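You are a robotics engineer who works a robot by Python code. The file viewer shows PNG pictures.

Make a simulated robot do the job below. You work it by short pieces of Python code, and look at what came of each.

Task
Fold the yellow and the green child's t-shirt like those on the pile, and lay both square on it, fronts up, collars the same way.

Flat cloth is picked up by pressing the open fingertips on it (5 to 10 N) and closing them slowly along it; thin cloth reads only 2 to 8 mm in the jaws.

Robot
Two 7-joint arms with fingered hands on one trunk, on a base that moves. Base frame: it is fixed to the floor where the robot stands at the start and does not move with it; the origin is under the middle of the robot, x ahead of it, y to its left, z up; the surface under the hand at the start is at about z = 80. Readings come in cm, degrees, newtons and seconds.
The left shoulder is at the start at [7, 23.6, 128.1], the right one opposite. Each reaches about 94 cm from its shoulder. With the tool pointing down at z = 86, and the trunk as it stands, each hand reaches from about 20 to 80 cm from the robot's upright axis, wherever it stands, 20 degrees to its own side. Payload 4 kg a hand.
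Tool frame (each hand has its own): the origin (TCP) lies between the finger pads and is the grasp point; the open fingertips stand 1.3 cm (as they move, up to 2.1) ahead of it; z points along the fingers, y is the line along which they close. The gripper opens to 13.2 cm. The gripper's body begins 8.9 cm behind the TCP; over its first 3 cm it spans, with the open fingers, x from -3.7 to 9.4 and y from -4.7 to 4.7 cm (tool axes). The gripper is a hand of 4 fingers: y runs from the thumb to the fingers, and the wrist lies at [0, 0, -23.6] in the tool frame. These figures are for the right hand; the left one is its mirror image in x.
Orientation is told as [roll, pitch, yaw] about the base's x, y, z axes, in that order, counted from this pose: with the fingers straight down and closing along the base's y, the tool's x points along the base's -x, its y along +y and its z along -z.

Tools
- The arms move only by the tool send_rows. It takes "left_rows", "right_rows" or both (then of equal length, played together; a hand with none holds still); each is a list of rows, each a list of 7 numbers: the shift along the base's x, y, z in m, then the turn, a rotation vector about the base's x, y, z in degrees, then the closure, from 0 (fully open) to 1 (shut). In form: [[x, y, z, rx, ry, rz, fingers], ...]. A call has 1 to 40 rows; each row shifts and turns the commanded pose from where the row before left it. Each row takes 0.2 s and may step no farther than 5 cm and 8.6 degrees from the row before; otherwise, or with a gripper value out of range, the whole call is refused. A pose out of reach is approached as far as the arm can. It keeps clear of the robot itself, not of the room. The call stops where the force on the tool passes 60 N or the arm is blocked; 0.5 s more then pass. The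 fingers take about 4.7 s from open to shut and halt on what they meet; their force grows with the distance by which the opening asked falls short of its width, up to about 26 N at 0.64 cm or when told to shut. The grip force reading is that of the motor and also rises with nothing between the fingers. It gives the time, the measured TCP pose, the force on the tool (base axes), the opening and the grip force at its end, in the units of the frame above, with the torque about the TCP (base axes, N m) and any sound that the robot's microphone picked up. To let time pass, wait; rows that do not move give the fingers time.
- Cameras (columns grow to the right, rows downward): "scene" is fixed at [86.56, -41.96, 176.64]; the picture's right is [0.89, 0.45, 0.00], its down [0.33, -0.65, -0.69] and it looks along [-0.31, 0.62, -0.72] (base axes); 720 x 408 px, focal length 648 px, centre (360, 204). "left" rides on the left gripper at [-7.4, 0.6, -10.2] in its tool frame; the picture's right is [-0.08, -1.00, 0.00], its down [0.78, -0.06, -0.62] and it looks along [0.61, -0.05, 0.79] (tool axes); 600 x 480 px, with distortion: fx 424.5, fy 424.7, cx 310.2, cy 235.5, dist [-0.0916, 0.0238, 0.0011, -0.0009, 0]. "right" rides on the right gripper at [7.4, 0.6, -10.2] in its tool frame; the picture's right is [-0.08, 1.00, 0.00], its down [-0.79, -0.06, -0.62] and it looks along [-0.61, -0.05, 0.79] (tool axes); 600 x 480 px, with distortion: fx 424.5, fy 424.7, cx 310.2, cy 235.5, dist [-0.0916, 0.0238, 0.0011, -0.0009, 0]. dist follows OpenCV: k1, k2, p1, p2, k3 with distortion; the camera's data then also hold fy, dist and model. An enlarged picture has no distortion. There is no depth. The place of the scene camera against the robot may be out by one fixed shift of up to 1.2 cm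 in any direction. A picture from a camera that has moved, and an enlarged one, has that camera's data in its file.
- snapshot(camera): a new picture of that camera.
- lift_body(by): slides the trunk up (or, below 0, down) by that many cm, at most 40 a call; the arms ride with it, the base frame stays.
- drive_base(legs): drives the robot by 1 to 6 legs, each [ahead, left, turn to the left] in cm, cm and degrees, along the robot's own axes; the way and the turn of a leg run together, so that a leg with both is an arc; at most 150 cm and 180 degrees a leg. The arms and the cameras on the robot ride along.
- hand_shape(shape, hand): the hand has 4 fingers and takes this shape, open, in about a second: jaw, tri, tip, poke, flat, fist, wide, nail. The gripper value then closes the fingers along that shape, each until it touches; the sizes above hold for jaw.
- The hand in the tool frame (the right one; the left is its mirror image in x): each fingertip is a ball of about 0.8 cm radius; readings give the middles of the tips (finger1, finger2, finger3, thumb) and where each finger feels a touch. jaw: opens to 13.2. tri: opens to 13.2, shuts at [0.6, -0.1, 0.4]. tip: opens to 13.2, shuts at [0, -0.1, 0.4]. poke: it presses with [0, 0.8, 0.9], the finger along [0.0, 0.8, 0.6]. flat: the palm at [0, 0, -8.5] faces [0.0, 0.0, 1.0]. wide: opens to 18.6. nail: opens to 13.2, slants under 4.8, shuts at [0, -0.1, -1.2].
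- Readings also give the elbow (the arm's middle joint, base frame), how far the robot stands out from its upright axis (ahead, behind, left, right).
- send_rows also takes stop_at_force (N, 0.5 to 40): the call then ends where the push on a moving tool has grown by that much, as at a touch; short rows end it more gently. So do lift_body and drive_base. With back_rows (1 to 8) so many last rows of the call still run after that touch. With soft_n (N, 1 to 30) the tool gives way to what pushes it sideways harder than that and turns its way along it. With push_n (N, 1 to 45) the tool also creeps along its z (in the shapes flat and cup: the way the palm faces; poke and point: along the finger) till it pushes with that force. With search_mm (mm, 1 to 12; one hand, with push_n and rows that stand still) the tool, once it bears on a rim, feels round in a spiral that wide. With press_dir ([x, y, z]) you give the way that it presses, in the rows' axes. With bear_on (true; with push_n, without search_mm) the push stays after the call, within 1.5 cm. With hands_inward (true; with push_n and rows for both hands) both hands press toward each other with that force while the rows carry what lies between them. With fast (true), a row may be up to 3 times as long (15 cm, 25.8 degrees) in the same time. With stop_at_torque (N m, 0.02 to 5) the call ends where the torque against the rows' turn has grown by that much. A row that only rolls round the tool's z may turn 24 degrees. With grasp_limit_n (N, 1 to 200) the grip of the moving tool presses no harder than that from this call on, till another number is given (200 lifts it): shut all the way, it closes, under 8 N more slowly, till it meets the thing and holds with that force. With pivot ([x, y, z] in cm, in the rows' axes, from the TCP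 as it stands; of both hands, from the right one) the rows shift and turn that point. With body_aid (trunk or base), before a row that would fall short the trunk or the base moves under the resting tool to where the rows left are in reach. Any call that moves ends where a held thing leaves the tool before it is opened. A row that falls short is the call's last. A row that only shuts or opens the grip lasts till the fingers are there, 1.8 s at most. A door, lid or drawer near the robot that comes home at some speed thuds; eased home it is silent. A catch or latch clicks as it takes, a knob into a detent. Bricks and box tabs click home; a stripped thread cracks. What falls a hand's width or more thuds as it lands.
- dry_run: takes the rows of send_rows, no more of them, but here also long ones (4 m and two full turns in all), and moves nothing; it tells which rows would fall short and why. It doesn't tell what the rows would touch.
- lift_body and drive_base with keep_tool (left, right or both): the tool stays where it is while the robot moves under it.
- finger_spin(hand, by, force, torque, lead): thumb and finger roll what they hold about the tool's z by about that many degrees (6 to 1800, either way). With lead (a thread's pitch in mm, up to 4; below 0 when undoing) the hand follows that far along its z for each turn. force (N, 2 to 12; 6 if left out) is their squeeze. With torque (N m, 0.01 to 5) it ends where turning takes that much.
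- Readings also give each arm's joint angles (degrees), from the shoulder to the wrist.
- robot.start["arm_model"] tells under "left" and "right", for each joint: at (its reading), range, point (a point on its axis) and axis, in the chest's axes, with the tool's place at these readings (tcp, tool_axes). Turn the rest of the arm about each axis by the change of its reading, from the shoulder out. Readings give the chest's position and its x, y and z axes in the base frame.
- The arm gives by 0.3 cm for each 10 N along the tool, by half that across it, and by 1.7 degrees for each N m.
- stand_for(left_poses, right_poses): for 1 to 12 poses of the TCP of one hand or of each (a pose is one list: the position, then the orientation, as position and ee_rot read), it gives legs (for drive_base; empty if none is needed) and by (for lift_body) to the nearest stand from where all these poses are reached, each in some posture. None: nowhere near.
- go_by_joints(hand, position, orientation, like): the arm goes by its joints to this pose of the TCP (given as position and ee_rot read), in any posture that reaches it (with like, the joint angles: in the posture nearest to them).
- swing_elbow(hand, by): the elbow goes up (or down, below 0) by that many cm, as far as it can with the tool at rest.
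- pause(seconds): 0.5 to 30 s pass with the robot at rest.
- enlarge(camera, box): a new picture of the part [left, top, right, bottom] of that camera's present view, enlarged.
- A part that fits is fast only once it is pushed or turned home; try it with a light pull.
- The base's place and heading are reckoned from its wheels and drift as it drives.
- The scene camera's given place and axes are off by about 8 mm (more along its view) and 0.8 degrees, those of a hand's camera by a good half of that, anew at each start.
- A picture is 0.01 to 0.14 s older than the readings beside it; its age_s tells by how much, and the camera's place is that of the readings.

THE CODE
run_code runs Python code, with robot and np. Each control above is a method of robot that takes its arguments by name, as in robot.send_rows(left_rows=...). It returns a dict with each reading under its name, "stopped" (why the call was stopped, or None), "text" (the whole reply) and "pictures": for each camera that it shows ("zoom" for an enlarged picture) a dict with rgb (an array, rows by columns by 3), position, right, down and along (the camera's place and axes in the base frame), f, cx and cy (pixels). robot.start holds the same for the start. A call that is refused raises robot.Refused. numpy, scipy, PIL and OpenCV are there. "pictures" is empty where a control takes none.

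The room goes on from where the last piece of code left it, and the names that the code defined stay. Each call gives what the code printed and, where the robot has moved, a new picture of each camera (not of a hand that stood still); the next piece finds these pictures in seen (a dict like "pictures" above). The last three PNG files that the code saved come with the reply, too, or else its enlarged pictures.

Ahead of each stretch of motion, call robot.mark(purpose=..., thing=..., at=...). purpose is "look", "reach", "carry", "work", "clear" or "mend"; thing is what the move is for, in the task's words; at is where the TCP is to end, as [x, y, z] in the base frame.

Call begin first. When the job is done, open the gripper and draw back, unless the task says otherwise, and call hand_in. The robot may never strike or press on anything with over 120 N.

Request:
begin()

```text
The code runs in /workdir/runs/start0.
clock: 0.0
left_position: [39.54, 39.73, 112.4]
left_ee_rot: [0.3, 0.3, 0.3]
left_force: [0.0, 0.0, 0.0]
left_moment: [0.0, 0.0, 0.0]
left_grip_width: 13.19
left_grip_force: 0.0
left_shape: jaw
left_fingertips: [[-2.32, 7.33, 0.47], [0.01, 7.49, 0.5], [2.31, 7.43, 0.58], [0.05, -7.64, 0.39]]
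left_joint angles: [-6.3, 129.1, 11.7, 125.0, -68.2, 32.6, -132.0]
left_elbow: [12.51, 50.07, 150.1]
right_position: [56.2, 1.46, 105.94]
right_ee_rot: [0.2, -0.3, 0.0]
right_force: [0.0, 0.0, 0.0]
right_moment: [0.0, 0.0, 0.0]
right_grip_width: 13.19
right_grip_force: 0.2
right_shape: jaw
right_fingertips: [[2.25, 7.35, 0.45], [0.09, 7.35, 0.53], [-2.3, 7.36, 0.54], [0.02, -7.45, 0.38]]
right_joint angles: [117.7, 2.1, -116.3, 80.5, -69.4, 31.0, 77.7]
right_elbow: [38.51, -21.99, 143.1]
trunk travel left (down, up): [-76.1, 17.9]
robot x, y, heading: [0.02, -0.26, 0.1]
stands out: [61.0, 29.0, 59.0, 30.0]
chest position: [0.41, 0.23, 128.09]
chest axes: [[1.0, 0.0, -0.0032], [0.0, 1.0, -0.0016], [0.0032, 0.0016, 1.0]]
at 0 s; pictures: scene, right, left
```

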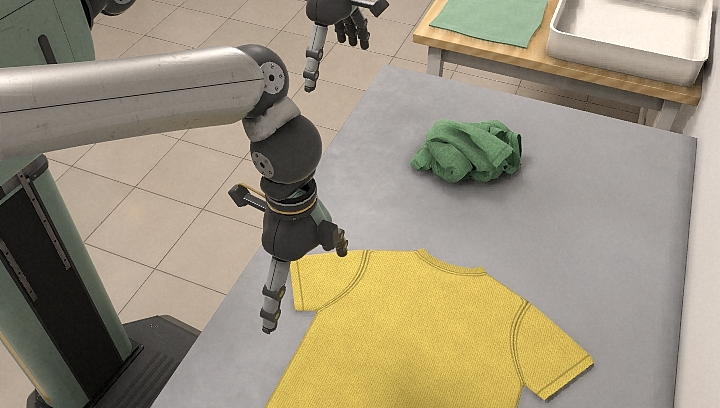

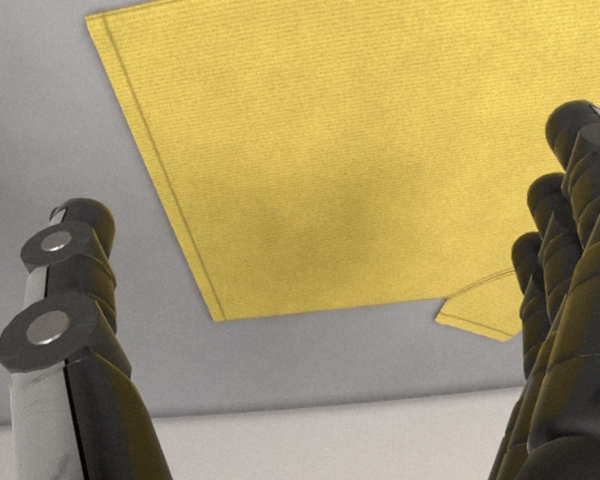

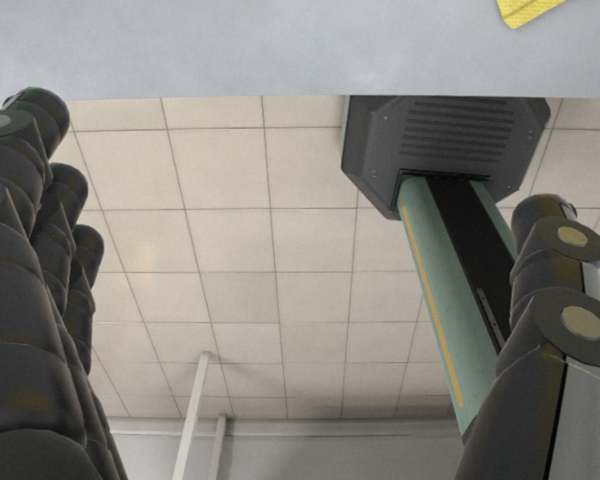

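```python
import numpy as np, cv2, json
from PIL import Image
st=robot.start
print(st.keys())
for k,v in st['pictures'].items():
    print(k,{a:(b if a!='rgb' else b.shape) for a,b in v.items()})
print(json.dumps(st['arm_model'],default=str)[:3000])
import os; print(os.listdir('.'))
z=robot.enlarge(camera='scene',box=[360,0,720,204])
print(z['text'])
```

```text
dict_keys(['stopped', 'text', 'clock', 'left_position', 'left_ee_rot', 'left_force', 'left_moment', 'left_grip_width', 'left_grip_force', 'left_shape', 'left_fingertips', 'left_joint angles', 'left_elbow', 'right_position', 'right_ee_rot', 'right_force', 'right_moment', 'right_grip_width', 'right_grip_force', 'right_shape', 'right_fingertips', 'right_joint angles', 'right_elbow', 'trunk travel left (down, up)', 'robot x, y, heading', 'stands out', 'chest position', 'chest axes', 'pictures', 'arm_model'])
scene {'position': array([ 86.56, -41.96, 176.64]), 'right': array([0.8919, 0.4523, 0.    ]), 'down': array([ 0.3271, -0.6451, -0.6905]), 'along': array([-0.3123,  0.6158, -0.7233]), 'f': 647.5, 'cx': 360.0, 'cy': 204.0, 'age_s': 0.101, 'rgb': (408, 720, 3)}
right {'position': array([ 48.81,   2.03, 116.03]), 'right': array([0.0771, 0.997 , 0.0034]), 'down': array([ 0.7816, -0.0625,  0.6206]), 'along': array([ 0.619 , -0.0452, -0.7841]), 'f': 424.5, 'cx': 310.2, 'cy': 235.5, 'fy': 424.7, 'dist': array([-0.0916,  0.0238,  0.0011, -0.0009,  0.    ]), 'model': 'radial', 'age_s': 0.025, 'rgb': (480, 600, 3)}
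left {'position': array([ 46.9 ,  40.32, 122.49]), 'right': array([ 0.0819, -0.9966, -0.0061]), 'down': array([-0.7817, -0.068 ,  0.6199]), 'along': array([-0.6182, -0.0461, -0.7847]), 'f': 424.5, 'cx': 310.2, 'cy': 235.5, 'fy': 424.7, 'dist': array([-0.0916,  0.0238,  0.0011, -0.0009,  0.    ]), 'model': 'radial', 'age_s': 0.032, 'rgb': (480, 600, 3)}
{"left": {"at": [-6.27, 129.13, 11.7, 124.97, -68.17, 32.64, -132.02], "range": [[-66.0, 170.0], [-23.0, 147.0], [-147.0, 147.0], [2.0, 144.0], [-84.0, 84.0], [-115.0, 115.0], [-172.0, 172.0]], "point": [[6.59, 16.02, 0.08], [6.59, 23.34, 0.09], [7.29, 31.42, 6.64], [12.02, 49.85, 22.09], [35.64, 36.23, 14.91], [38.78, 39.14, 8.33], [38.79, 39.19, 2.83]], "axis": [[0.0, -1.0, -0.0016], [0.9944, 0.0002, -0.1061], [-0.0669, -0.7747, -0.6287], [0.1211, 0.6192, -0.7759], [-0.6225, -0.5614, -0.5452], [-0.6727, 0.7399, 0.0062], [-0.0011, -0.0093, 1.0]], "slides": [false, false, false, false, false, false, false], "tcp": [38.81, 39.36, -15.3], "tool_axes": [[-1.0, -0.0045, -0.0011], [-0.0045, 0.9999, 0.0093], [0.0011, 0.0093, -1.0]]}, "right": {"at": [117.69, 2.09, -116.25, 80.47, -69.4, 30.97, 77.73], "range": [[-66.0, 170.0], [-23.0, 147.0], [-147.0, 147.0], [2.0, 144.0], [-84.0, 84.0], [-115.0, 115.0], [-172.0, 172.0]], "point": [[6.59, -16.43, 0.02], [6.59, -23.76, 0.01], [15.8, -24.15, 4.88], [38.02, -22.24, 15.06], [51.24, 1.79, 8.52], [55.26, 0.98, 1.83], [55.32, 1.01, -3.67]], "axis": [[0.0, -1.0, -0.0016], [0.4674, 0.0014, -0.884], [0.8834, -0.0372, 0.4671], [-0.405, 0.4407, 0.8011], [0.8322, -0.1852, 0.5226], [0.212, 0.9772, 0.0087], [0.0109, 0.0065, -0.9999]], "slides": [false, false, false, false, false, false, false], "tcp": [55.52, 1.13, -21.8], "tool_axes": [[-0.9999, -0.0004, -0.0109], [-0.0005, 1.0, 0.0065], [0.0109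, 0.0065, -0.9999]]}}
['now.json', '.link', '.new', '.mark', '.shown', 'printed.txt', 'pics']
2.00 times; it has an f, cx and cy of its own
at 0 s; pictures: 002_zoom.png
```

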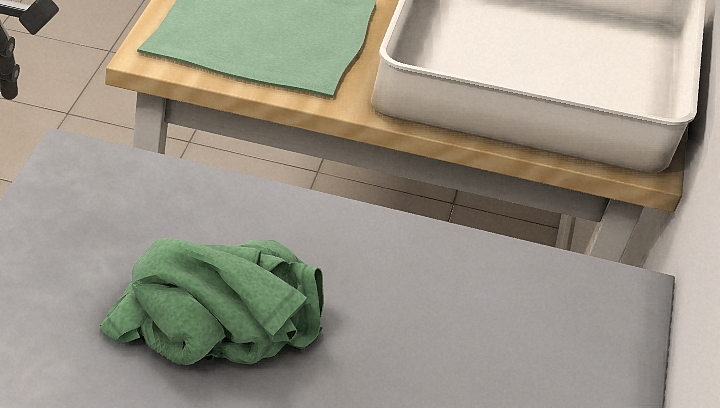

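```python
from scipy.spatial.transform import Rotation as Rot
np.set_printoptions(precision=2,suppress=True,linewidth=160)
def proj(c,P):
    P=np.atleast_2d(np.array(P,float))-np.array(c['position'])
    x=P@np.array(c['right']);y=P@np.array(c['down']);z=P@np.array(c['along'])
    zz=np.where(z>1e-3,z,np.nan)
    x=x/zz;y=y/zz
    if 'dist' in c and c.get('dist') is not None:
        k1,k2,p1,p2,k3=c['dist'];r2=x*x+y*y
        g=1+k1*r2+k2*r2*r2+k3*r2**3
        x,y=x*g+2*p1*x*y+p2*(r2+2*x*x),y*g+p1*(r2+2*y*y)+2*p2*x*y
        x=np.where(r2>1.5,np.nan,x)
    return np.stack([c['cx']+c['f']*x,c['cy']+c.get('fy',c['f'])*y],1)
def ray(c,uv):
    uv=np.atleast_2d(np.array(uv,float))
    K=np.array([[c['f'],0,c['cx']],[0,c.get('fy',c['f']),c['cy']],[0,0,1]])
    d=np.array(c['dist'],float) if 'dist' in c and c.get('dist') is not None else np.zeros(5)
    n=cv2.undistortPoints(uv.reshape(-1,1,2),K,d).reshape(-1,2)
    return n[:,:1]*np.array(c['right'])+n[:,1:]*np.array(c['down'])+np.array(c['along'])
def onz(c,uv,z=80):
    r=ray(c,uv);p=np.array(c['position'])
    return p+r*((z-p[2])/r[:,2:])
def top(c,x0,x1,y0,y1,z=80,s=8,grid=10):
    # picture: up=+x, left=+y
    W=int((y1-y0)*s);H=int((x1-x0)*s)
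    u,v=np.meshgrid(np.arange(W),np.arange(H))
    P=np.stack([x1-v.ravel()/s,y1-u.ravel()/s,np.full(u.size,z)],1)
    q=np.nan_to_num(proj(c,P),nan=-100).reshape(H,W,2).astype(np.float32)
    im=cv2.remap(np.ascontiguousarray(c['rgb']).astype(np.uint8),q[...,0],q[...,1],cv2.INTER_CUBIC)
    if grid:
        o=im.copy()
        for x in range(int(np.ceil(x0/grid))*grid,int(x1)+1,grid):
            r=int((x1-x)*s);cv2.line(o,(0,r),(W,r),(0,0,255),1)
        for y in range(int(np.ceil(y0/grid))*grid,int(y1)+1,grid):
            r=int((y1-y)*s);cv2.line(o,(r,0),(r,H),(0,0,255),1)
        im=cv2.addWeighted(im,.72,o,.28,0)
        for x in range(int(np.ceil(x0/grid))*grid,int(x1)+1,grid):
            r=int((x1-x)*s);cv2.putText(im,str(x),(2,r-2),0,.4,(255,0,0),1)
        for y in range(int(np.ceil(y0/grid))*grid,int(y1)+1,grid):
            r=int((y1-y)*s);cv2.putText(im,str(y),(r+2,12),0,.4,(255,0,0),1)
    return im
def save(im,n): Image.fromarray(np.asarray(im).astype(np.uint8)).save(n)
P0=st['pictures']
save(top(P0['scene'],10,110,-40,110,s=6),'t1.png')
save(top(P0['right'],30,110,-50,50,s=7),'t2.png')
save(top(P0['left'],0,60,-10,90,s=7),'t3.png')
print(onz(P0['scene'],[[388,66],[697,138],[678,400],[155,400]]))
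```

```text
[[ 28.95  87.68  80.  ]
 [104.11  93.76  80.  ]
 [109.86  24.66  80.  ]
 [ 35.18 -13.21  80.  ]]
at 0 s; pictures: t1.png, t2.png, t3.png
```

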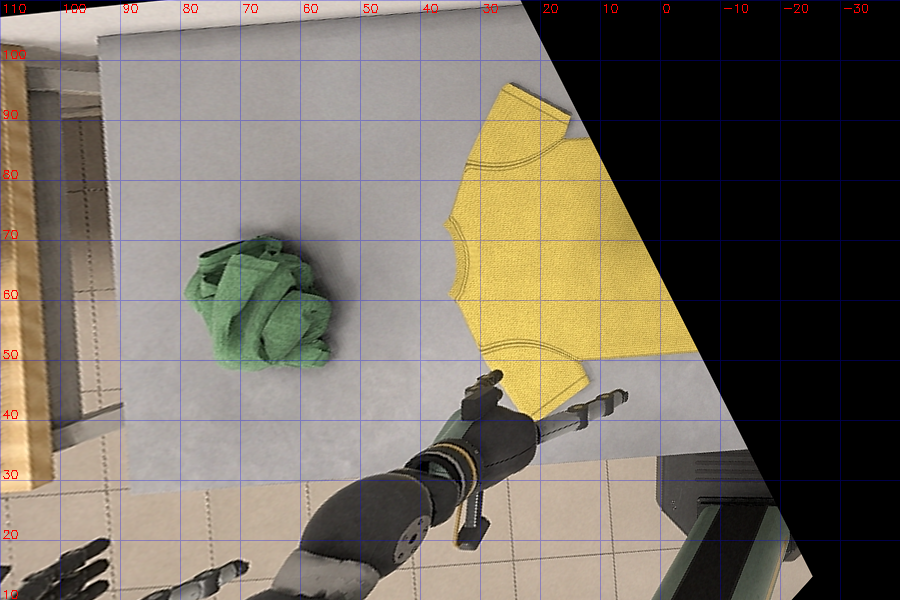

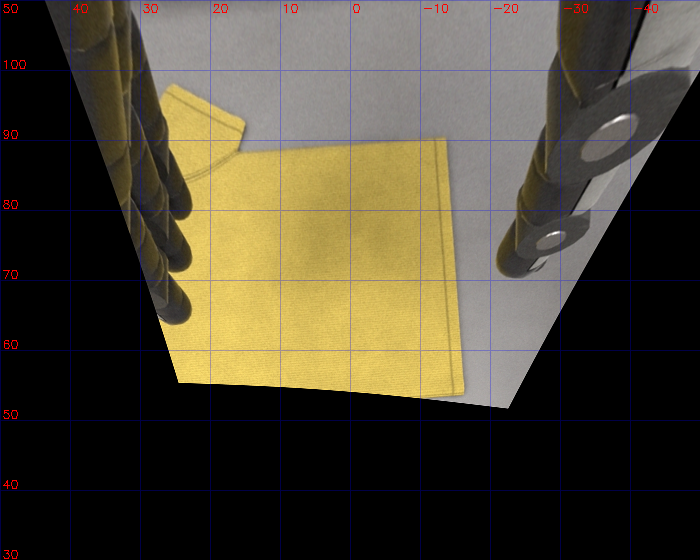

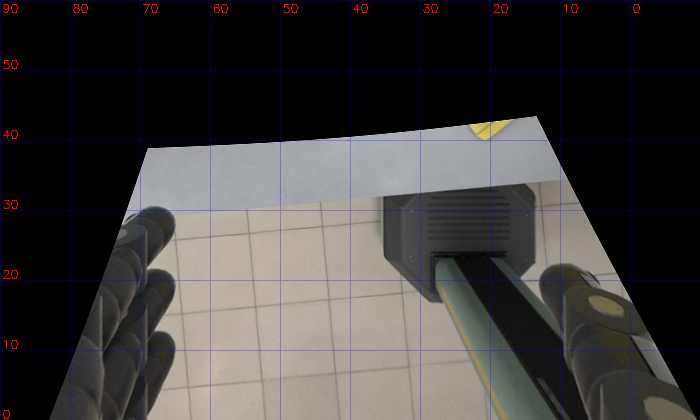

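```python
z=robot.enlarge(camera='scene',box=[390,225,530,305])
z=robot.enlarge(camera='scene',box=[395,105,545,195])
z=robot.enlarge(camera='scene',box=[400,0,570,96])
```

```text
at 0 s; pictures: 003_zoom.png, 004_zoom.png, 005_zoom.png
```

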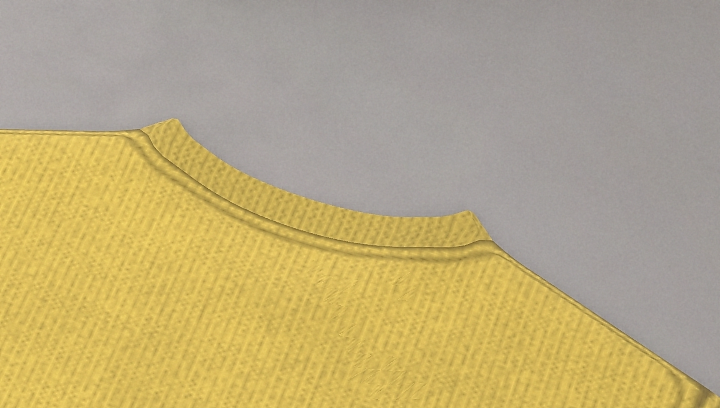

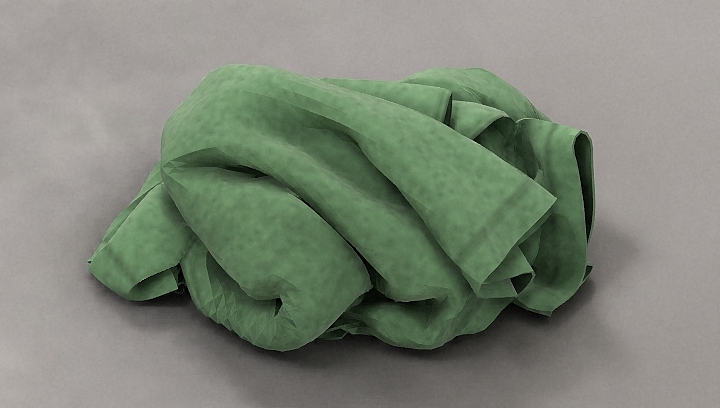

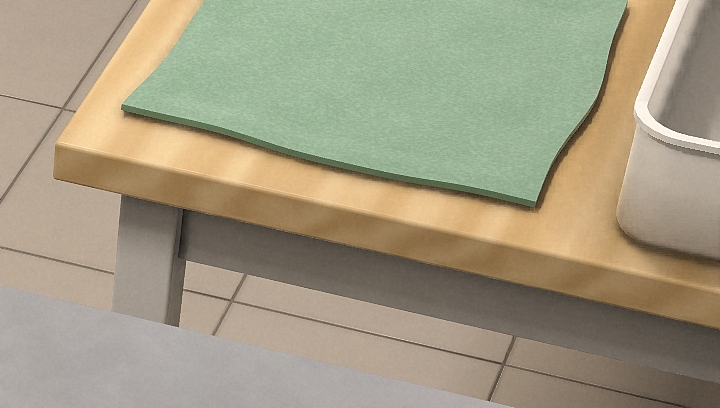

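```python
R0=np.diag([-1.,1,-1])
def RR(e): return Rot.from_euler('xyz',e,degrees=True).as_matrix()@R0
def EE(R): return Rot.from_matrix(R@R0).as_euler('xyz',degrees=True)
S=dict(st)
G={'left':0.,'right':0.}
def upd(r):
    for k,v in r.items():
        if k not in('pictures',): S[k]=v
    return r
def pose(h): return np.array(S[h+'_position'],float),RR(S[h+'_ee_rot'])
def show(r=None,hs=('left','right')):
    if r is not None and r.get('stopped'): print('STOPPED',r['stopped'])
    for h in hs:
        print(h,'p',S[h+'_position'],'e',S[h+'_ee_rot'],'F',S[h+'_force'],'w',S[h+'_grip_width'],'gf',S[h+'_grip_force'],'q',S[h+'_joint angles'],'elb',S[h+'_elbow'])
    print('t',S['clock'],'base',S['robot x, y, heading'],'chest',S['chest position'])
def rows_from(p0,Ra,seq):
    out=[];p=p0;R=Ra
    for (q,Q,g) in seq:
        out.append([*((np.array(q)-p)/100),*Rot.from_matrix(Q@R.T).as_rotvec(degrees=True),float(np.clip(g,0,1))]);p=np.array(q,float);R=Q
    return [[float(a) for a in r] for r in out]
def slerp(A,B,t): return Rot.from_rotvec(Rot.from_matrix(B@A.T).as_rotvec()*t).as_matrix()@A
def ease(n,k=0.25):
    # trapezoid speed profile
    t=(np.arange(n)+.5)/n;v=np.minimum(1,np.minimum(t,1-t)/k+0.25);return np.cumsum(v)/v.sum()
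def line(h,p1,e1=None,g=None,n=None,v=4.0,w=7.0,start=None):
    p0,A=pose(h) if start is None else start[:2]
    g0=G[h] if start is None else start[2]
    B=A if e1 is None else (RR(e1) if np.ndim(e1)==1 else e1);p1=np.array(p1,float);g=g0 if g is None else g
    if n is None:
        n=int(np.ceil(max(np.linalg.norm(p1-p0)/v,np.linalg.norm(Rot.from_matrix(B@A.T).as_rotvec(degrees=True))/w,1)*1.2))
    return [(p0+(p1-p0)*t,slerp(A,B,t),g0+(g-g0)*t) for t in ease(n)]
def mk(L=None,R=None):
    n=max(len(L or []),len(R or []));kw={}
    for h,s in(('left',L),('right',R)):
        if s:
            s=list(s)+[s[-1]]*(n-len(s));kw[h+'_rows']=rows_from(*pose(h),s)
    return kw,n
def dry(L=None,R=None):
    kw,n=mk(L,R);r=robot.dry_run(**kw);print(r['text']);return r
def run(L=None,R=None,**o):
    kw,n=mk(L,R);r=None
    for i in range(0,n,40):
        r=upd(robot.send_rows(**{k:v[i:i+40] for k,v in kw.items()},**o))
        for k,v in kw.items(): G[k[:-5]]=v[min(i+39,n-1)][6]
        if r.get('stopped'): print('STOPPED',r['stopped']);break
    return r
s=line('right',[54,-16,120],[0,0,-70])
dry(R=s)
robot.mark(purpose='look',thing='the pile',at=[54,-16,120])
r=run(R=s);print(r['text'])
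```

```text
every row is in reach
right fingertips at the last pose, as now bent (base frame): [[60.0, -11.4, 119.6], [60.8, -13.5, 119.6], [61.6, -15.7, 119.6], [46.8, -18.6, 119.6]]
clock: 3.6
left_position: [39.54, 39.71, 112.4]
left_ee_rot: [0.3, 0.4, 0.3]
left_force: [0.2, -0.3, -0.1]
left_moment: [0.05, 0.03, 0.0]
left_grip_width: 13.19
left_grip_force: 0.2
left_shape: jaw
left_fingertips: [[-2.32, 7.33, 0.47], [0.01, 7.49, 0.5], [2.31, 7.43, 0.58], [0.05, -7.64, 0.39]]
left_joint angles: [-6.4, 129.1, 11.6, 124.8, -68.2, 32.7, -132.2]
left_elbow: [12.49, 50.1, 150.01]
right_position: [53.83, -16.04, 120.04]
right_ee_rot: [0.2, -0.3, -69.7]
right_force: [0.2, 0.2, 0.1]
right_moment: [-0.03, 0.04, 0.0]
right_grip_width: 13.19
right_grip_force: 0.1
right_shape: jaw
right_fingertips: [[2.25, 7.35, 0.45], [0.09, 7.35, 0.53], [-2.3, 7.36, 0.54], [0.02, -7.45, 0.38]]
right_joint angles: [140.6, 22.1, -126.1, 94.2, -74.4, 44.2, 132.8]
right_elbow: [29.51, -34.29, 152.51]
right joints allow a turn about the tool's z of: [40.0, -310.0]
trunk travel left (down, up): [-76.1, 17.9]
robot x, y, heading: [0.02, -0.26, 0.1]
stands out: [62.0, 29.0, 59.0, 42.0]
chest position: [0.38, 0.1, 128.08]
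chest axes: [[1.0, -0.0001, -0.0029], [0.0001, 1.0, -0.0008], [0.0029, 0.0008, 1.0]]
at 4 s; pictures: scene, right
```

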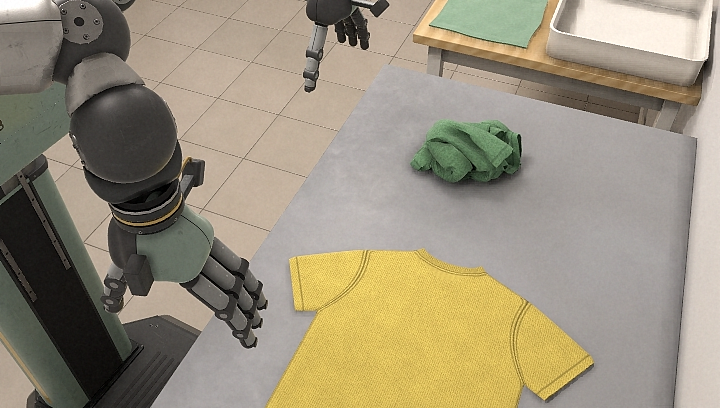

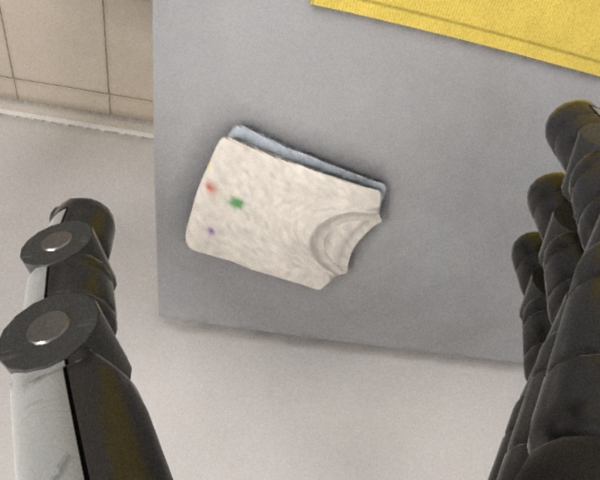

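```python
cP=seen['right']
z=robot.enlarge(camera='right',box=[165,105,415,305]);zP=z['pictures']['zoom']
save(zP['rgb'],'z1.png')
save(top(cP,30,100,-80,0,z=80,s=10),'t1.png')
save(top(zP,35,85,-70,-20,z=83,s=16,grid=5),'t2.png')
```

```text
at 4 s; pictures: z1.png, t1.png, t2.png
```

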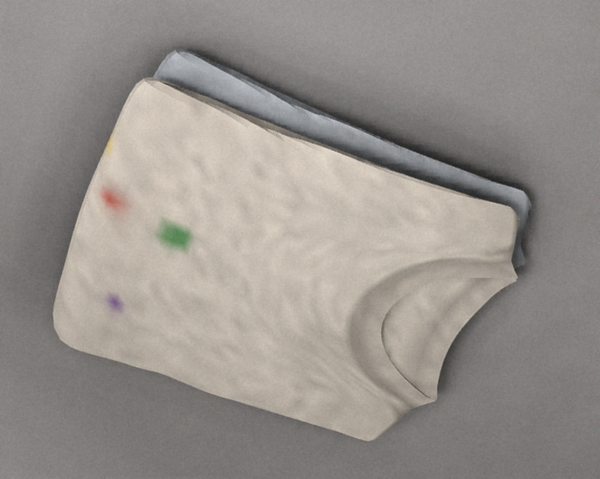

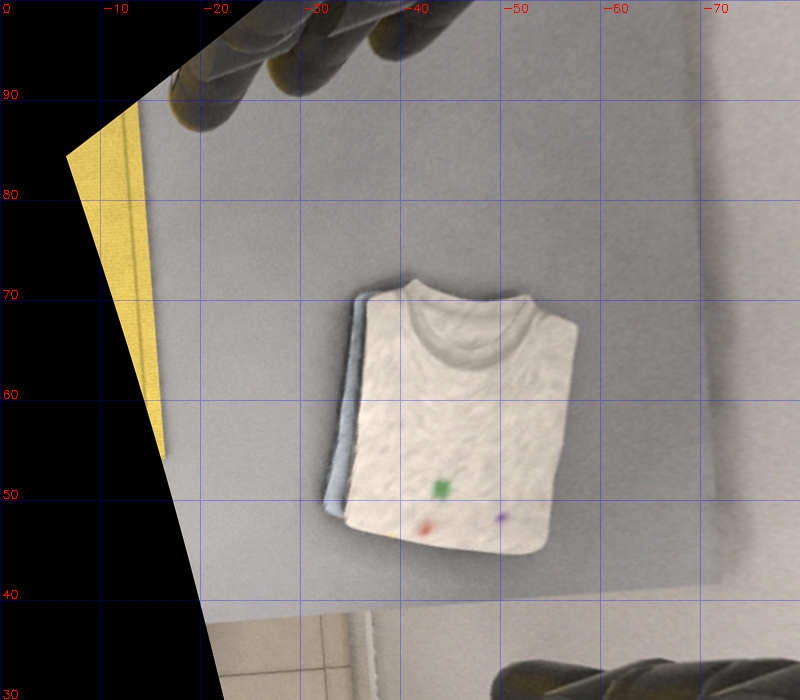

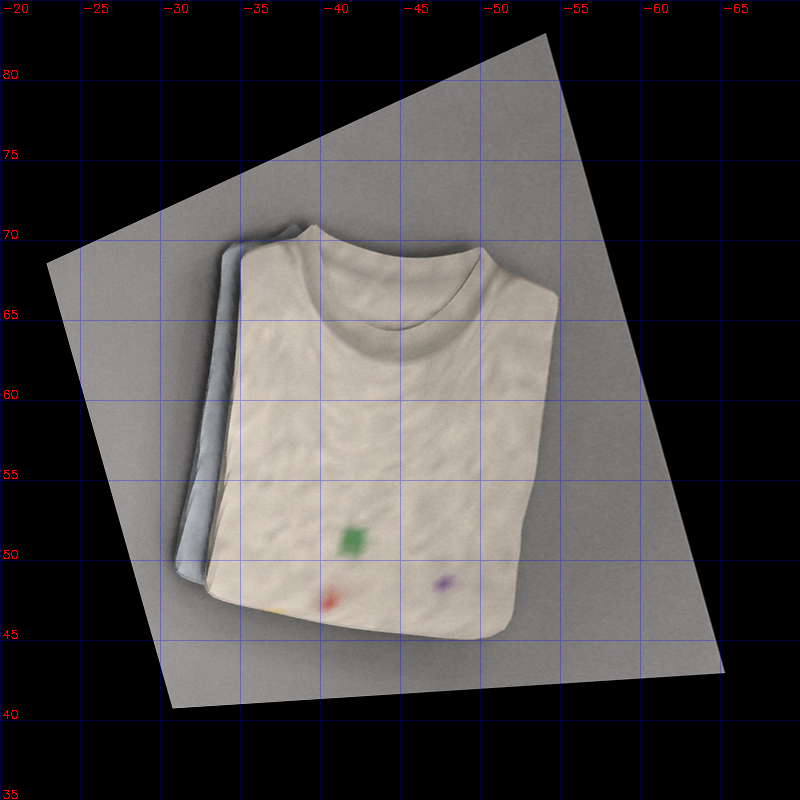

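```python
import time
print('wall base',onz(cP,[[0,112],[150,138]],0), 'wall at table',onz(cP,[[160,317],[520,363]],80))
def zoom(cam,box):
    return robot.enlarge(camera=cam,box=[int(b) for b in box])['pictures']['zoom']
zs=zoom('scene',[250,204,610,408])
save(top(zs,30,105,-10,45,s=14,grid=5),'t1.png')
print('scene pts',onz(seen['scene'],[[290,258],[296,311],[318,311],[594,362],[545,402],[523,386],[424,248],[483,266]]))
print('right pts',onz(P0['right'],[[85,17],[217,321],[446,297],[435,321],[507,342]]))
print('right2',onz(cP,[[311,4]]))
print('left',onz(P0['left'],[[514,29]]))
for yaw in (90,):
    print(robot.stand_for(left_poses=[[94,20,80.5,0,0,94],[42,18,80.5,0,0,94],[60,20,95,0,0,94]],right_poses=[[89,-11,80.5,0,0,94],[54,-13,80.5,0,0,94]]))
```

```text
wall base [[-32.31 -85.44   0.  ]
 [ 17.45 -82.28   0.  ]] wall at table [[ 41.97 -72.32  80.  ]
 [113.77 -67.5   80.  ]]
scene pts [[39.35 21.54 80.  ]
 [46.58 11.64 80.  ]
 [50.08 13.42 80.  ]
 [96.3  25.43 80.  ]
 [90.96 14.69 80.  ]
 [87.   15.8  80.  ]
 [61.23 35.41 80.  ]
 [72.9  36.38 80.  ]]
right pts [[ 53.75 -16.15  80.  ]
 [ 90.38 -13.18  80.  ]
 [ 88.28  16.    80.  ]
 [ 92.75  15.13  80.  ]
 [ 98.34  25.92  80.  ]]
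right2 [[ 54.28 -16.5   80.  ]]
left [[39.98 20.61 80.  ]]
{'stopped': None, 'text': 'legs: [[30.0, 15.0, 0.0]]\nby: 0.0', 'legs': [[30.0, 15.0, 0.0]], 'by': 0.0, 'pictures': {}}
at 4 s; pictures: scene, t1.png
```

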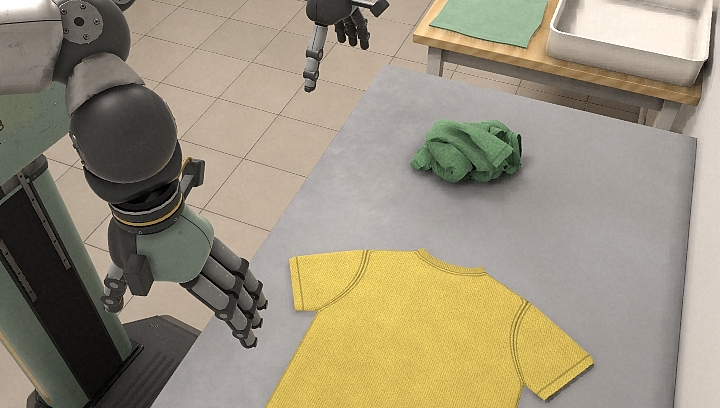

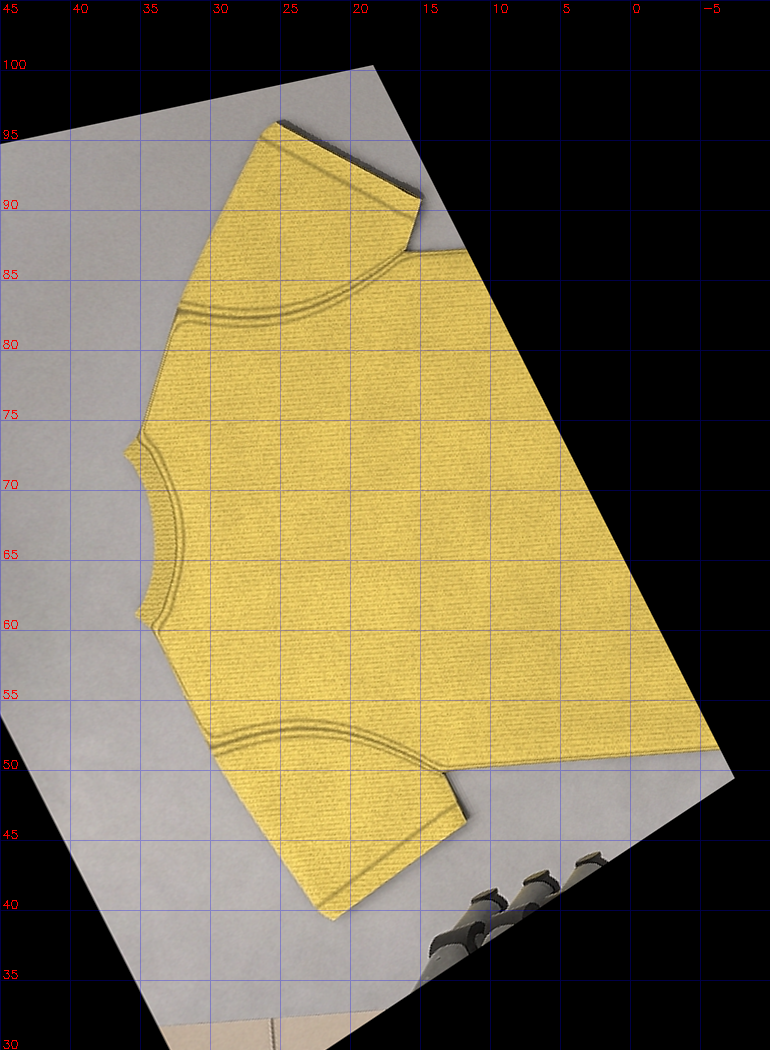

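```python
def Rz(a): return Rot.from_euler('z',a,degrees=True).as_matrix()
def Rax(ax,a): 
    ax=np.array(ax,float);return Rot.from_rotvec(ax/np.linalg.norm(ax)*np.radians(a)).as_matrix()
TH=4.5
U=np.array([np.cos(np.radians(TH)),np.sin(np.radians(TH)),0]);V=np.array([-U[1],U[0],0]);Z=np.array([0,0,1.])
O=np.array([72.2,-14.8,80])
def Y(u,v,z=0): return O+u*U+v*V+z*Z
for p in [[40,20.7],[47.2,11.1],[50.8,13.0],[97.6,25.6],[92.3,14.9],[88.2,15.8],[62.1,35.1],[73.9,36.2],[54,-16.3],[90.5,-13.3]]:
    d=np.array([*p,80])-O;print(p,round(d@U,1),round(d@V,1))
def test(bx,by,dz=0,tilt=40):
    off=np.array([bx,by,dz])
    L=[(Y(-27,36,8),RR([0,0,125])),(Y(-27,36,1.5),RR([0,0,125])),(Y(-9.8,36,15),RR([0,0,95])),(Y(7,36,2.5),Rax(V,tilt)@RR([0,0,70])),(Y(15,36,10),RR([0,0,65])),(Y(27,36,1.5),RR([0,0,63])),(Y(9.8,36,15),RR([0,0,95])),(Y(-7,36,2.5),Rax(V,-tilt)@RR([0,0,120]))]
    R=[(Y(-18,3,8),RR([0,0,20])),(Y(-18,3,1.5),RR([0,0,94])),(Y(-9.8,3,8),RR([0,0,94])),(Y(-2,3,2.5),Rax(V,tilt)@RR([0,0,94])),(Y(10,3,10),RR([0,0,94])),(Y(18,3,1.5),RR([0,0,94])),(Y(9.8,3,8),RR([0,0,94])),(Y(2,3,2.5),Rax(V,-tilt)@RR([0,0,94]))]
    print('---',off)
    dry([(p-off,Q,0) for p,Q in L],[(p-off,Q,0) for p,Q in R])
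for b in [(15,5,0),(20,5,0),(20,5,-10),(25,5,-5)]:
    try: test(*b)
    except Exception as e: print(e)
```

```text
[40, 20.7] -29.3 37.9
[47.2, 11.1] -22.9 27.8
[50.8, 13.0] -19.2 29.4
[97.6, 25.6] 28.5 38.3
[92.3, 14.9] 22.4 28.0
[88.2, 15.8] 18.4 29.3
[62.1, 35.1] -6.2 50.5
[73.9, 36.2] 5.7 50.7
[54, -16.3] -18.3 -0.1
[90.5, -13.3] 18.4 0.1
--- [15  5  0]
left hand would fall short: row 1, 2, 3, 4, 5, 6, 7, 8 (row 1: joint 4 at its end (1 is at the shoulder); short by 20.4 cm and 68.0 degrees; another posture of the arm reaches the last pose; with body_aid the robot looks for a place from which the rows are in reach)
right hand would fall short: row 4, 5, 6, 7 (row 4: joint 3 at its end (1 is at the shoulder); short by 2.2 cm and 10.0 degrees; another posture of the arm reaches the last pose; with body_aid the robot looks for a place from which the rows are in reach)
left fingertips at the last pose, as now bent (base frame): [[41.8, 13.9, 77.3], [42.7, 11.9, 77.9], [43.6, 9.9, 78.6], [52.5, 19.1, 86.7]]
right fingertips at the last pose, as now bent (base frame): [[53.8, -19.3, 77.3], [53.6, -17.0, 77.4], [53.5, -14.7, 77.4], [64.9, -16.3, 87.0]]
--- [20  5  0]
left hand would fall short: row 1, 2, 3, 4, 5, 6, 7, 8 (row 1: joint 4 at its end (1 is at the shoulder); short by 25.7 cm and 82.0 degrees; another posture of the arm reaches the last pose; with body_aid the robot looks for a place from which the rows are in reach)
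right hand would fall short: row 4 (row 4: joint 3 at its end (1 is at the shoulder); short by 0.8 cm and 3.0 degrees; another posture of the arm reaches the last pose; with body_aid the robot looks for a place from which the rows are in reach)
left fingertips at the last pose, as now bent (base frame): [[36.8, 13.9, 77.3], [37.7, 11.9, 77.9], [38.6, 9.9, 78.6], [47.5, 19.1, 86.7]]
right fingertips at the last pose, as now bent (base frame): [[48.8, -19.3, 77.3], [48.6, -17.0, 77.4], [48.5, -14.7, 77.4], [59.9, -16.3, 87.0]]
--- [ 20   5 -10]
left hand would fall short: row 1, 2, 3, 4, 5, 6, 7, 8 (row 1: joint 4, 5 at its end (1 is at the shoulder); short by 21.9 cm and 80.0 degrees; another posture of the arm reaches the last pose; with body_aid the robot looks for a place from which the rows are in reach)
right hand would fall short: row 4 (row 4: joint 3, 5 at its end (1 is at the shoulder); short by 0.5 cm and 2.0 degrees; another posture of the arm reaches the last pose; with body_aid the robot looks for a place from which the rows are in reach)
left fingertips at the last pose, as now bent (base frame): [[36.8, 13.9, 87.3], [37.7, 11.9, 87.9], [38.6, 9.9, 88.6], [47.5, 19.1, 96.7]]
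right fingertips at the last pose, as now bent (base frame): [[48.8, -19.3, 87.3], [48.6, -17.0, 87.4], [48.5, -14.7, 87.4], [59.9, -16.3, 97.0]]
--- [25  5 -5]
left hand would fall short: row 1, 2, 3, 4, 5, 6, 7, 8 (row 1: joint 4 at its end (1 is at the shoulder); short by 27.7 cm and 88.0 degrees; another posture of the arm reaches the last pose; with body_aid the robot looks for a place from which the rows are in reach)
right hand would fall short: row 1, 2 (row 1: joint 4 at its end (1 is at the shoulder); short by 6.0 cm and 15.0 degrees; another posture of the arm reaches the last pose; with body_aid the robot looks for a place from which the rows are in reach)
left fingertips at the last pose, as now bent (base frame): [[31.8, 13.9, 82.3], [32.7, 11.9, 82.9], [33.6, 9.9, 83.6], [42.5, 19.1, 91.7]]
right fingertips at the last pose, as now bent (base frame): [[43.8, -19.3, 82.3], [43.6, -17.0, 82.4], [43.5, -14.7, 82.4], [54.9, -16.3, 92.0]]
at 4 s; pictures: scene
```

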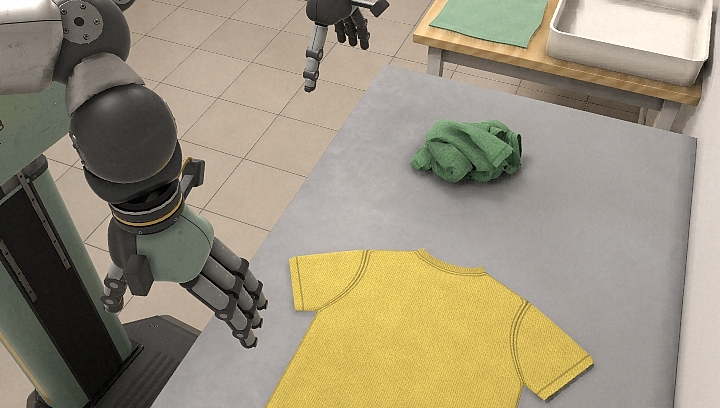

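```python
from scipy.optimize import least_squares
AM=st['arm_model']
def rod(a,t):
    K=np.array([[0,-a[2],a[1]],[a[2],0,-a[0]],[-a[1],a[0],0]]);return np.eye(3)+np.sin(t)*K+(1-np.cos(t))*K@K
MM={h:dict(at=np.array(AM[h]['at']),rg=np.array(AM[h]['range']),pt=np.array(AM[h]['point']),ax=np.array(AM[h]['axis'])/np.linalg.norm(AM[h]['axis'],axis=1)[:,None],tcp=np.array(AM[h]['tcp']),T=np.array(AM[h]['tool_axes']).T) for h in('left','right')}
def fk(h,q,full=False):
    m=MM[h];R=np.eye(3);t=np.zeros(3);pts=[];axs=[]
    for i in range(7):
        pts.append(R@m['pt'][i]+t);axs.append(R@m['ax'][i])
        Ri=rod(m['ax'][i],np.radians(q[i]-m['at'][i]));t=t+R@(m['pt'][i]-Ri@m['pt'][i]);R=R@Ri
    p=R@m['tcp']+t
    return (p,R@m['T'],np.array(pts),np.array(axs)) if full else (p,R@m['T'])
def ik(h,p,R,q0,it=60):
    m=MM[h];q=np.array(q0,float);lo,hi=m['rg'].T;mid=(lo+hi)/2;hw=(hi-lo)/2
    for k in range(it):
        a,A,pts,axs=fk(h,q,True)
        e=np.r_[p-a,20*Rot.from_matrix(R@A.T).as_rotvec()]
        J=np.r_[np.cross(axs,a-pts).T,20*axs.T]
        Ji=J.T@np.linalg.inv(J@J.T+1.0*np.eye(6))
        x=(q-mid)/hw;g=-0.25*x**7 if k<it-12 else 0*x
        dq=Ji@e+(np.eye(7)-Ji@J)@g
        dq*=min(1,0.25/np.abs(dq).max()) if np.abs(dq).max()>0 else 1
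        q=np.clip(q+np.degrees(dq),lo,hi)
    a,A,pts,axs=fk(h,q,True)
    return q,np.linalg.norm(p-a)+20*np.linalg.norm(Rot.from_matrix(R@A.T).as_rotvec()),np.minimum(q-lo,hi-q).min(),pts[3]
def tochest(p,R,b):
    # b = x,y,heading,chest z
    A=Rz(-b[2]);return A@(np.array(p)-np.array([b[0],b[1],b[3]]))-np.array([0.4,0.4,0]),A@R
print(fk('right',S['right_joint angles'])[0]+S['chest position'],S['right_position'])
def chain(h,seq,b,q0=None,pr=True):
    q=S[h+'_joint angles'] if q0 is None else q0;out=[]
    for s in seq:
        q,e,mg,el=ik(h,*tochest(s[0],s[1],b),q);out.append((e,mg,q))
    if pr: print(h[0],b,' '.join(f"{mg:3.0f}j{np.argmin(np.minimum(q-MM[h]['rg'][:,0],MM[h]['rg'][:,1]-q))+1}" if e<.3 else f"X{e:4.1f}" for e,mg,q in out))
    return out
tilt=40
L=[(Y(-27,36,8),RR([0,0,125])),(Y(-27,36,1.5),RR([0,0,125])),(Y(-9.8,36,15),RR([0,0,95])),(Y(7,36,2.5),Rax(V,-tilt)@RR([0,0,70])),(Y(15,36,10),RR([0,0,65])),(Y(27,36,1.5),RR([0,0,63])),(Y(9.8,36,15),RR([0,0,95])),(Y(-7,36,2.5),Rax(V,tilt)@RR([0,0,120]))]
R=[(Y(-18,3,8),RR([0,0,20])),(Y(-18,3,1.5),RR([0,0,94])),(Y(-9.8,3,8),RR([0,0,94])),(Y(-2,3,2.5),Rax(V,-tilt)@RR([0,0,94])),(Y(10,3,10),RR([0,0,94])),(Y(18,3,1.5),RR([0,0,94])),(Y(9.8,3,8),RR([0,0,94])),(Y(2,3,2.5),Rax(V,tilt)@RR([0,0,94]))]
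print(L[3][1][:,2],Rax(V,tilt)@RR([0,0,70])[:,2])
L[3],L[7]=(L[3][0],Rax(V,tilt)@RR([0,0,70])),(L[7][0],Rax(V,-tilt)@RR([0,0,120]))
R[3],R[7]=(R[3][0],Rax(V,tilt)@RR([0,0,94])),(R[7][0],Rax(V,-tilt)@RR([0,0,94]))
for b in [(0,0,0,128),(10,3,4,128),(20,3,4,128),(20,3,4,138),(25,3,4,138),(28,3,4,145),(20,-3,4,135),(20,10,4,135)]:
    chain('left',L,b);chain('right',R,b)
```

```text
[ 53.48 -16.28 120.32] [53.83, -16.04, 120.04]
[ 0.64  0.05 -0.77] [-0.64 -0.05 -0.77]
l (0, 0, 0, 128) X 3.1 X12.4 X 9.1 X65.4 X49.8 X72.0 X39.2 X22.0
r (0, 0, 0, 128)  16j5  17j5  15j5 X29.8 X30.1 X34.0 X30.3  49j2
l (10, 3, 4, 128) X10.1 X18.6 X 7.7 X54.7 X40.4 X63.6 X30.1 X27.6
r (10, 3, 4, 128)  15j5  16j5  15j5 X26.7 X30.3 X29.5  16j5  43j4
l (20, 3, 4, 128) X20.5 X24.7 X 1.5 X42.3 X25.9 X48.9 X16.0 X39.9
r (20, 3, 4, 128)   7j4  15j5  15j5 X10.3  15j5  17j5  15j5  26j4
l (20, 3, 4, 138) X28.7 X38.1 X12.5 X52.3 X35.2 X58.3 X24.4 X46.5
r (20, 3, 4, 138)  16j5  19j5  17j5 X23.8  17j5 X14.0  17j5  40j4
l (25, 3, 4, 138) X38.0 X44.1 X11.8 X47.4 X29.8 X52.2 X19.5 X49.6
r (25, 3, 4, 138)  13j4  19j5  16j5 X 0.6  17j5  19j5  18j5  34j4
l (28, 3, 4, 145) X53.1 X74.4 X22.2 X53.2 X35.9 X57.2 X25.7 X69.5
r (28, 3, 4, 145)  19j5  29j5  19j5 X 6.9  20j5  19j4  20j5  45j4
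l (20, -3, 4, 135) X16.2 X26.8 X 0.4 X47.1 X28.1 X53.2 X16.4 X34.6
r (20, -3, 4, 135)  16j5  17j5  17j5 X21.1  16j5 X14.1  16j5  38j4
l (20, 10, 4, 135) X34.0 X42.0 X17.9 X52.4 X37.6 X58.7 X28.2 X52.4
r (20, 10, 4, 135)  14j4  20j5  16j5 X20.0  16j5   5j3  17j5  34j4
at 4 s; pictures: none, as the robot has not moved
```

```python
qup=[117,10,-116,85,-69,31,0];qdn=[20,20,-20,80,-10,-80,0]
for h in('left','right'):
    for q in(qup,qdn,[20,20,-20,80,-10,80,0]):
        p,A=fk(h,q);print(h,q,p,EE(A))
def chainb(h,seq,b,q0):
    # first pose from seed with matching roll
    best=None
    for j7 in(-90,0,90):
        q=list(q0);q[6]=j7
        r=ik(h,*tochest(seq[0][0],seq[0][1],b),q)
        sc=r[1]*100-r[2]
        if best is None or sc<best[0]: best=(sc,r[0])
    return chain(h,seq,b,best[1])
R[0]=(R[0][0],RR([0,0,94]))
for b in [(5,3,4,128),(10,3,4,128),(15,3,4,128),(20,3,4,128),(20,3,4,138),(25,3,4,128),(25,3,4,135),(30,3,4,128),(30,3,4,140)]:
    o=chainb('left',L,b,qup);o=chainb('right',R,b,qup)
```

```text
left [117, 10, -116, 85, -69, 31, 0] [ 55.24   2.67 -22.09] [  2.53   2.16 105.3 ]
left [20, 20, -20, 80, -10, -80, 0] [ 62.9   32.61 -52.35] [   8.96   25.13 -114.42]
left [20, 20, -20, 80, -10, 80, 0] [ 55.49  14.27 -10.21] [ 168.96   25.12 -114.43]
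right [117, 10, -116, 85, -69, 31, 0] [ 55.23  -3.04 -22.12] [ 2.59 -2.33 74.69]
right [20, 20, -20, 80, -10, -80, 0] [ 62.9  -32.84 -52.46] [  9.05 -24.96 -65.6 ]
right [20, 20, -20, 80, -10, 80, 0] [ 55.49 -14.64 -10.27] [169.05 -24.96 -65.6 ]
l (5, 3, 4, 128)  16j5  16j5  15j5 X28.5 X28.1 X34.1 X19.9  38j4
r (5, 3, 4, 128)  15j5  17j5  15j5 X27.4 X27.8 X30.1 X22.5  51j5
l (10, 3, 4, 128)  11j4  16j5  16j5 X26.8 X23.2 X32.4  12j5  30j4
r (10, 3, 4, 128)  15j5  16j5  15j5 X26.7 X30.3 X29.5  16j5  43j4
l (15, 3, 4, 128)   3j4  11j4  16j5 X25.4  14j3 X30.9  13j5  23j4
r (15, 3, 4, 128)  14j5  16j5  15j5 X28.3  14j5 X21.5  14j5  34j4
l (20, 3, 4, 128) X 5.0   5j4  16j5 X24.3 X22.9 X29.5  15j5  17j4
r (20, 3, 4, 128)   7j4  15j5  15j5 X10.3  15j5  17j5  15j5  26j4
l (20, 3, 4, 138)  10j4  16j5  16j5 X26.1  16j5 X29.9 X122.6 X161.4
r (20, 3, 4, 138)  16j5  19j5  17j5 X23.8  17j5 X14.0  17j5  40j4
l (25, 3, 4, 128) X12.2 X 0.5   8j4 X23.1  15j5 X16.6  15j5  11j4
r (25, 3, 4, 128) X 1.0   8j4  13j4   8j5  15j5  16j5  16j5  19j4
l (25, 3, 4, 135)   0j4  12j4  14j4 X28.4  16j5 X28.2 X149.9 X158.3
r (25, 3, 4, 135)   9j4  16j5  15j5   7j3  17j5  18j5  17j5  29j4
l (30, 3, 4, 128) X18.2 X 4.4 X 1.1 X 2.4  16j5  15j5  15j5 X17.1
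r (30, 3, 4, 128) X 8.7   2j4   4j4  11j5  15j5  17j5  16j5  13j4
l (30, 3, 4, 140)   6j4  16j5  11j4 X22.3  18j5 X15.4  17j5   4j3
r (30, 3, 4, 140)  11j4  20j5  16j5  10j5  18j5  21j5  18j5  34j4
at 4 s; pictures: none, as the robot has not moved
```

```python
b0=(0,0,0,128.1)
for p,e in [([28,42,102],[0,0,110]),([27,40,98],[0,10,115]),([26,36,96],[0,12,120]),([28,32,96],[0,15,125]),([27,34,94],[0,10,125])]:
    o=chainb('left',[(np.array(p),RR(e))],b0,qup);A=RR(e)
    print(p,e,o[0][2],'cam',np.array(p)+A@[-7.4,.6,-10.2],'elbow',fk('left',o[0][2],True)[2][3]+[0,0,128])
print([a for a in dir(robot) if not a.startswith('_')])
```

```text
l (0, 0, 0, 128.1)   1j4
[28, 42, 102] [0, 0, 110] [ 14.52 123.16 -24.78 143.25 -59.77  13.32 -24.68] cam [ 24.91  48.75 112.2 ] elbow [  4.8   53.11 146.17]
l (0, 0, 0, 128.1)   1j4
[27, 40, 98] [0, 10, 115] [ 33.94 116.68 -49.58 143.32 -56.41   8.43 -28.11] cam [ 22.63  47.96 106.76] elbow [  0.73  55.43 140.43]
l (0, 0, 0, 128.1) X 5.5
[26, 36, 96] [0, 12, 120] [ 44.15 111.44 -59.97 144.   -58.63   0.64 -19.17] cam [ 20.8   43.81 104.44] elbow [  0.61  56.65 136.51]
l (0, 0, 0, 128.1) X 7.9
[28, 32, 96] [0, 15, 125] [ 55.29 103.36 -66.09 144.   -63.61  -3.19  -6.99] cam [ 21.89  39.67 103.94] elbow [  3.    57.79 132.16]
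l (0, 0, 0, 128.1) X 5.7
[27, 34, 94] [0, 10, 125] [ 48.96 101.13 -63.57 144.   -66.49  -6.87  -7.24] cam [ 21.31  41.08 102.76] elbow [  4.52  57.96 131.79]
['Refused', 'start']
at 4 s; pictures: none, as the robot has not moved
```

```python
B=Rax([0,1,0],22)@RR([0,0,15]);print(B[:,2],np.array([30,-24,98])+B@[7.4,.6,-10.2])
s=line('right',[30,-24,98],B)
r=dry(R=s)
if 'every row' in r['text']:
    robot.mark(purpose='look',thing='room for the base under the table',at=[30,-24,98])
    r=run(R=s);show(r)
```

```text
[-0.37  0.   -0.93] [ 27.05 -25.34 110.19]
every row is in reach
right fingertips at the last pose, as now bent (base frame): [[26.0, -17.5, 99.1], [28.0, -16.9, 98.2], [30.1, -16.3, 97.4], [31.6, -31.3, 96.9]]
left p [39.51, 39.68, 112.41] e [0.3, 0.4, 0.3] F [-0.1, 0.1, -0.2] w 13.19 gf 0.0 q [-6.5, 129.1, 11.6, 124.7, -68.1, 32.7, -132.3] elb [12.59, 50.09, 149.98]
right p [30.05, -24.05, 98.07] e [5.5, 21.5, 15.6] F [-0.7, 0.6, -0.4] w 13.19 gf 0.0 q [121.6, 47.1, -130.2, 133.6, -68.8, 26.3, 64.2] elb [29.72, -47.41, 139.69]
t 7.6 base [0.02, -0.26, 0.1] chest [0.33, 0.05, 128.09]
at 8 s; pictures: scene, right
```

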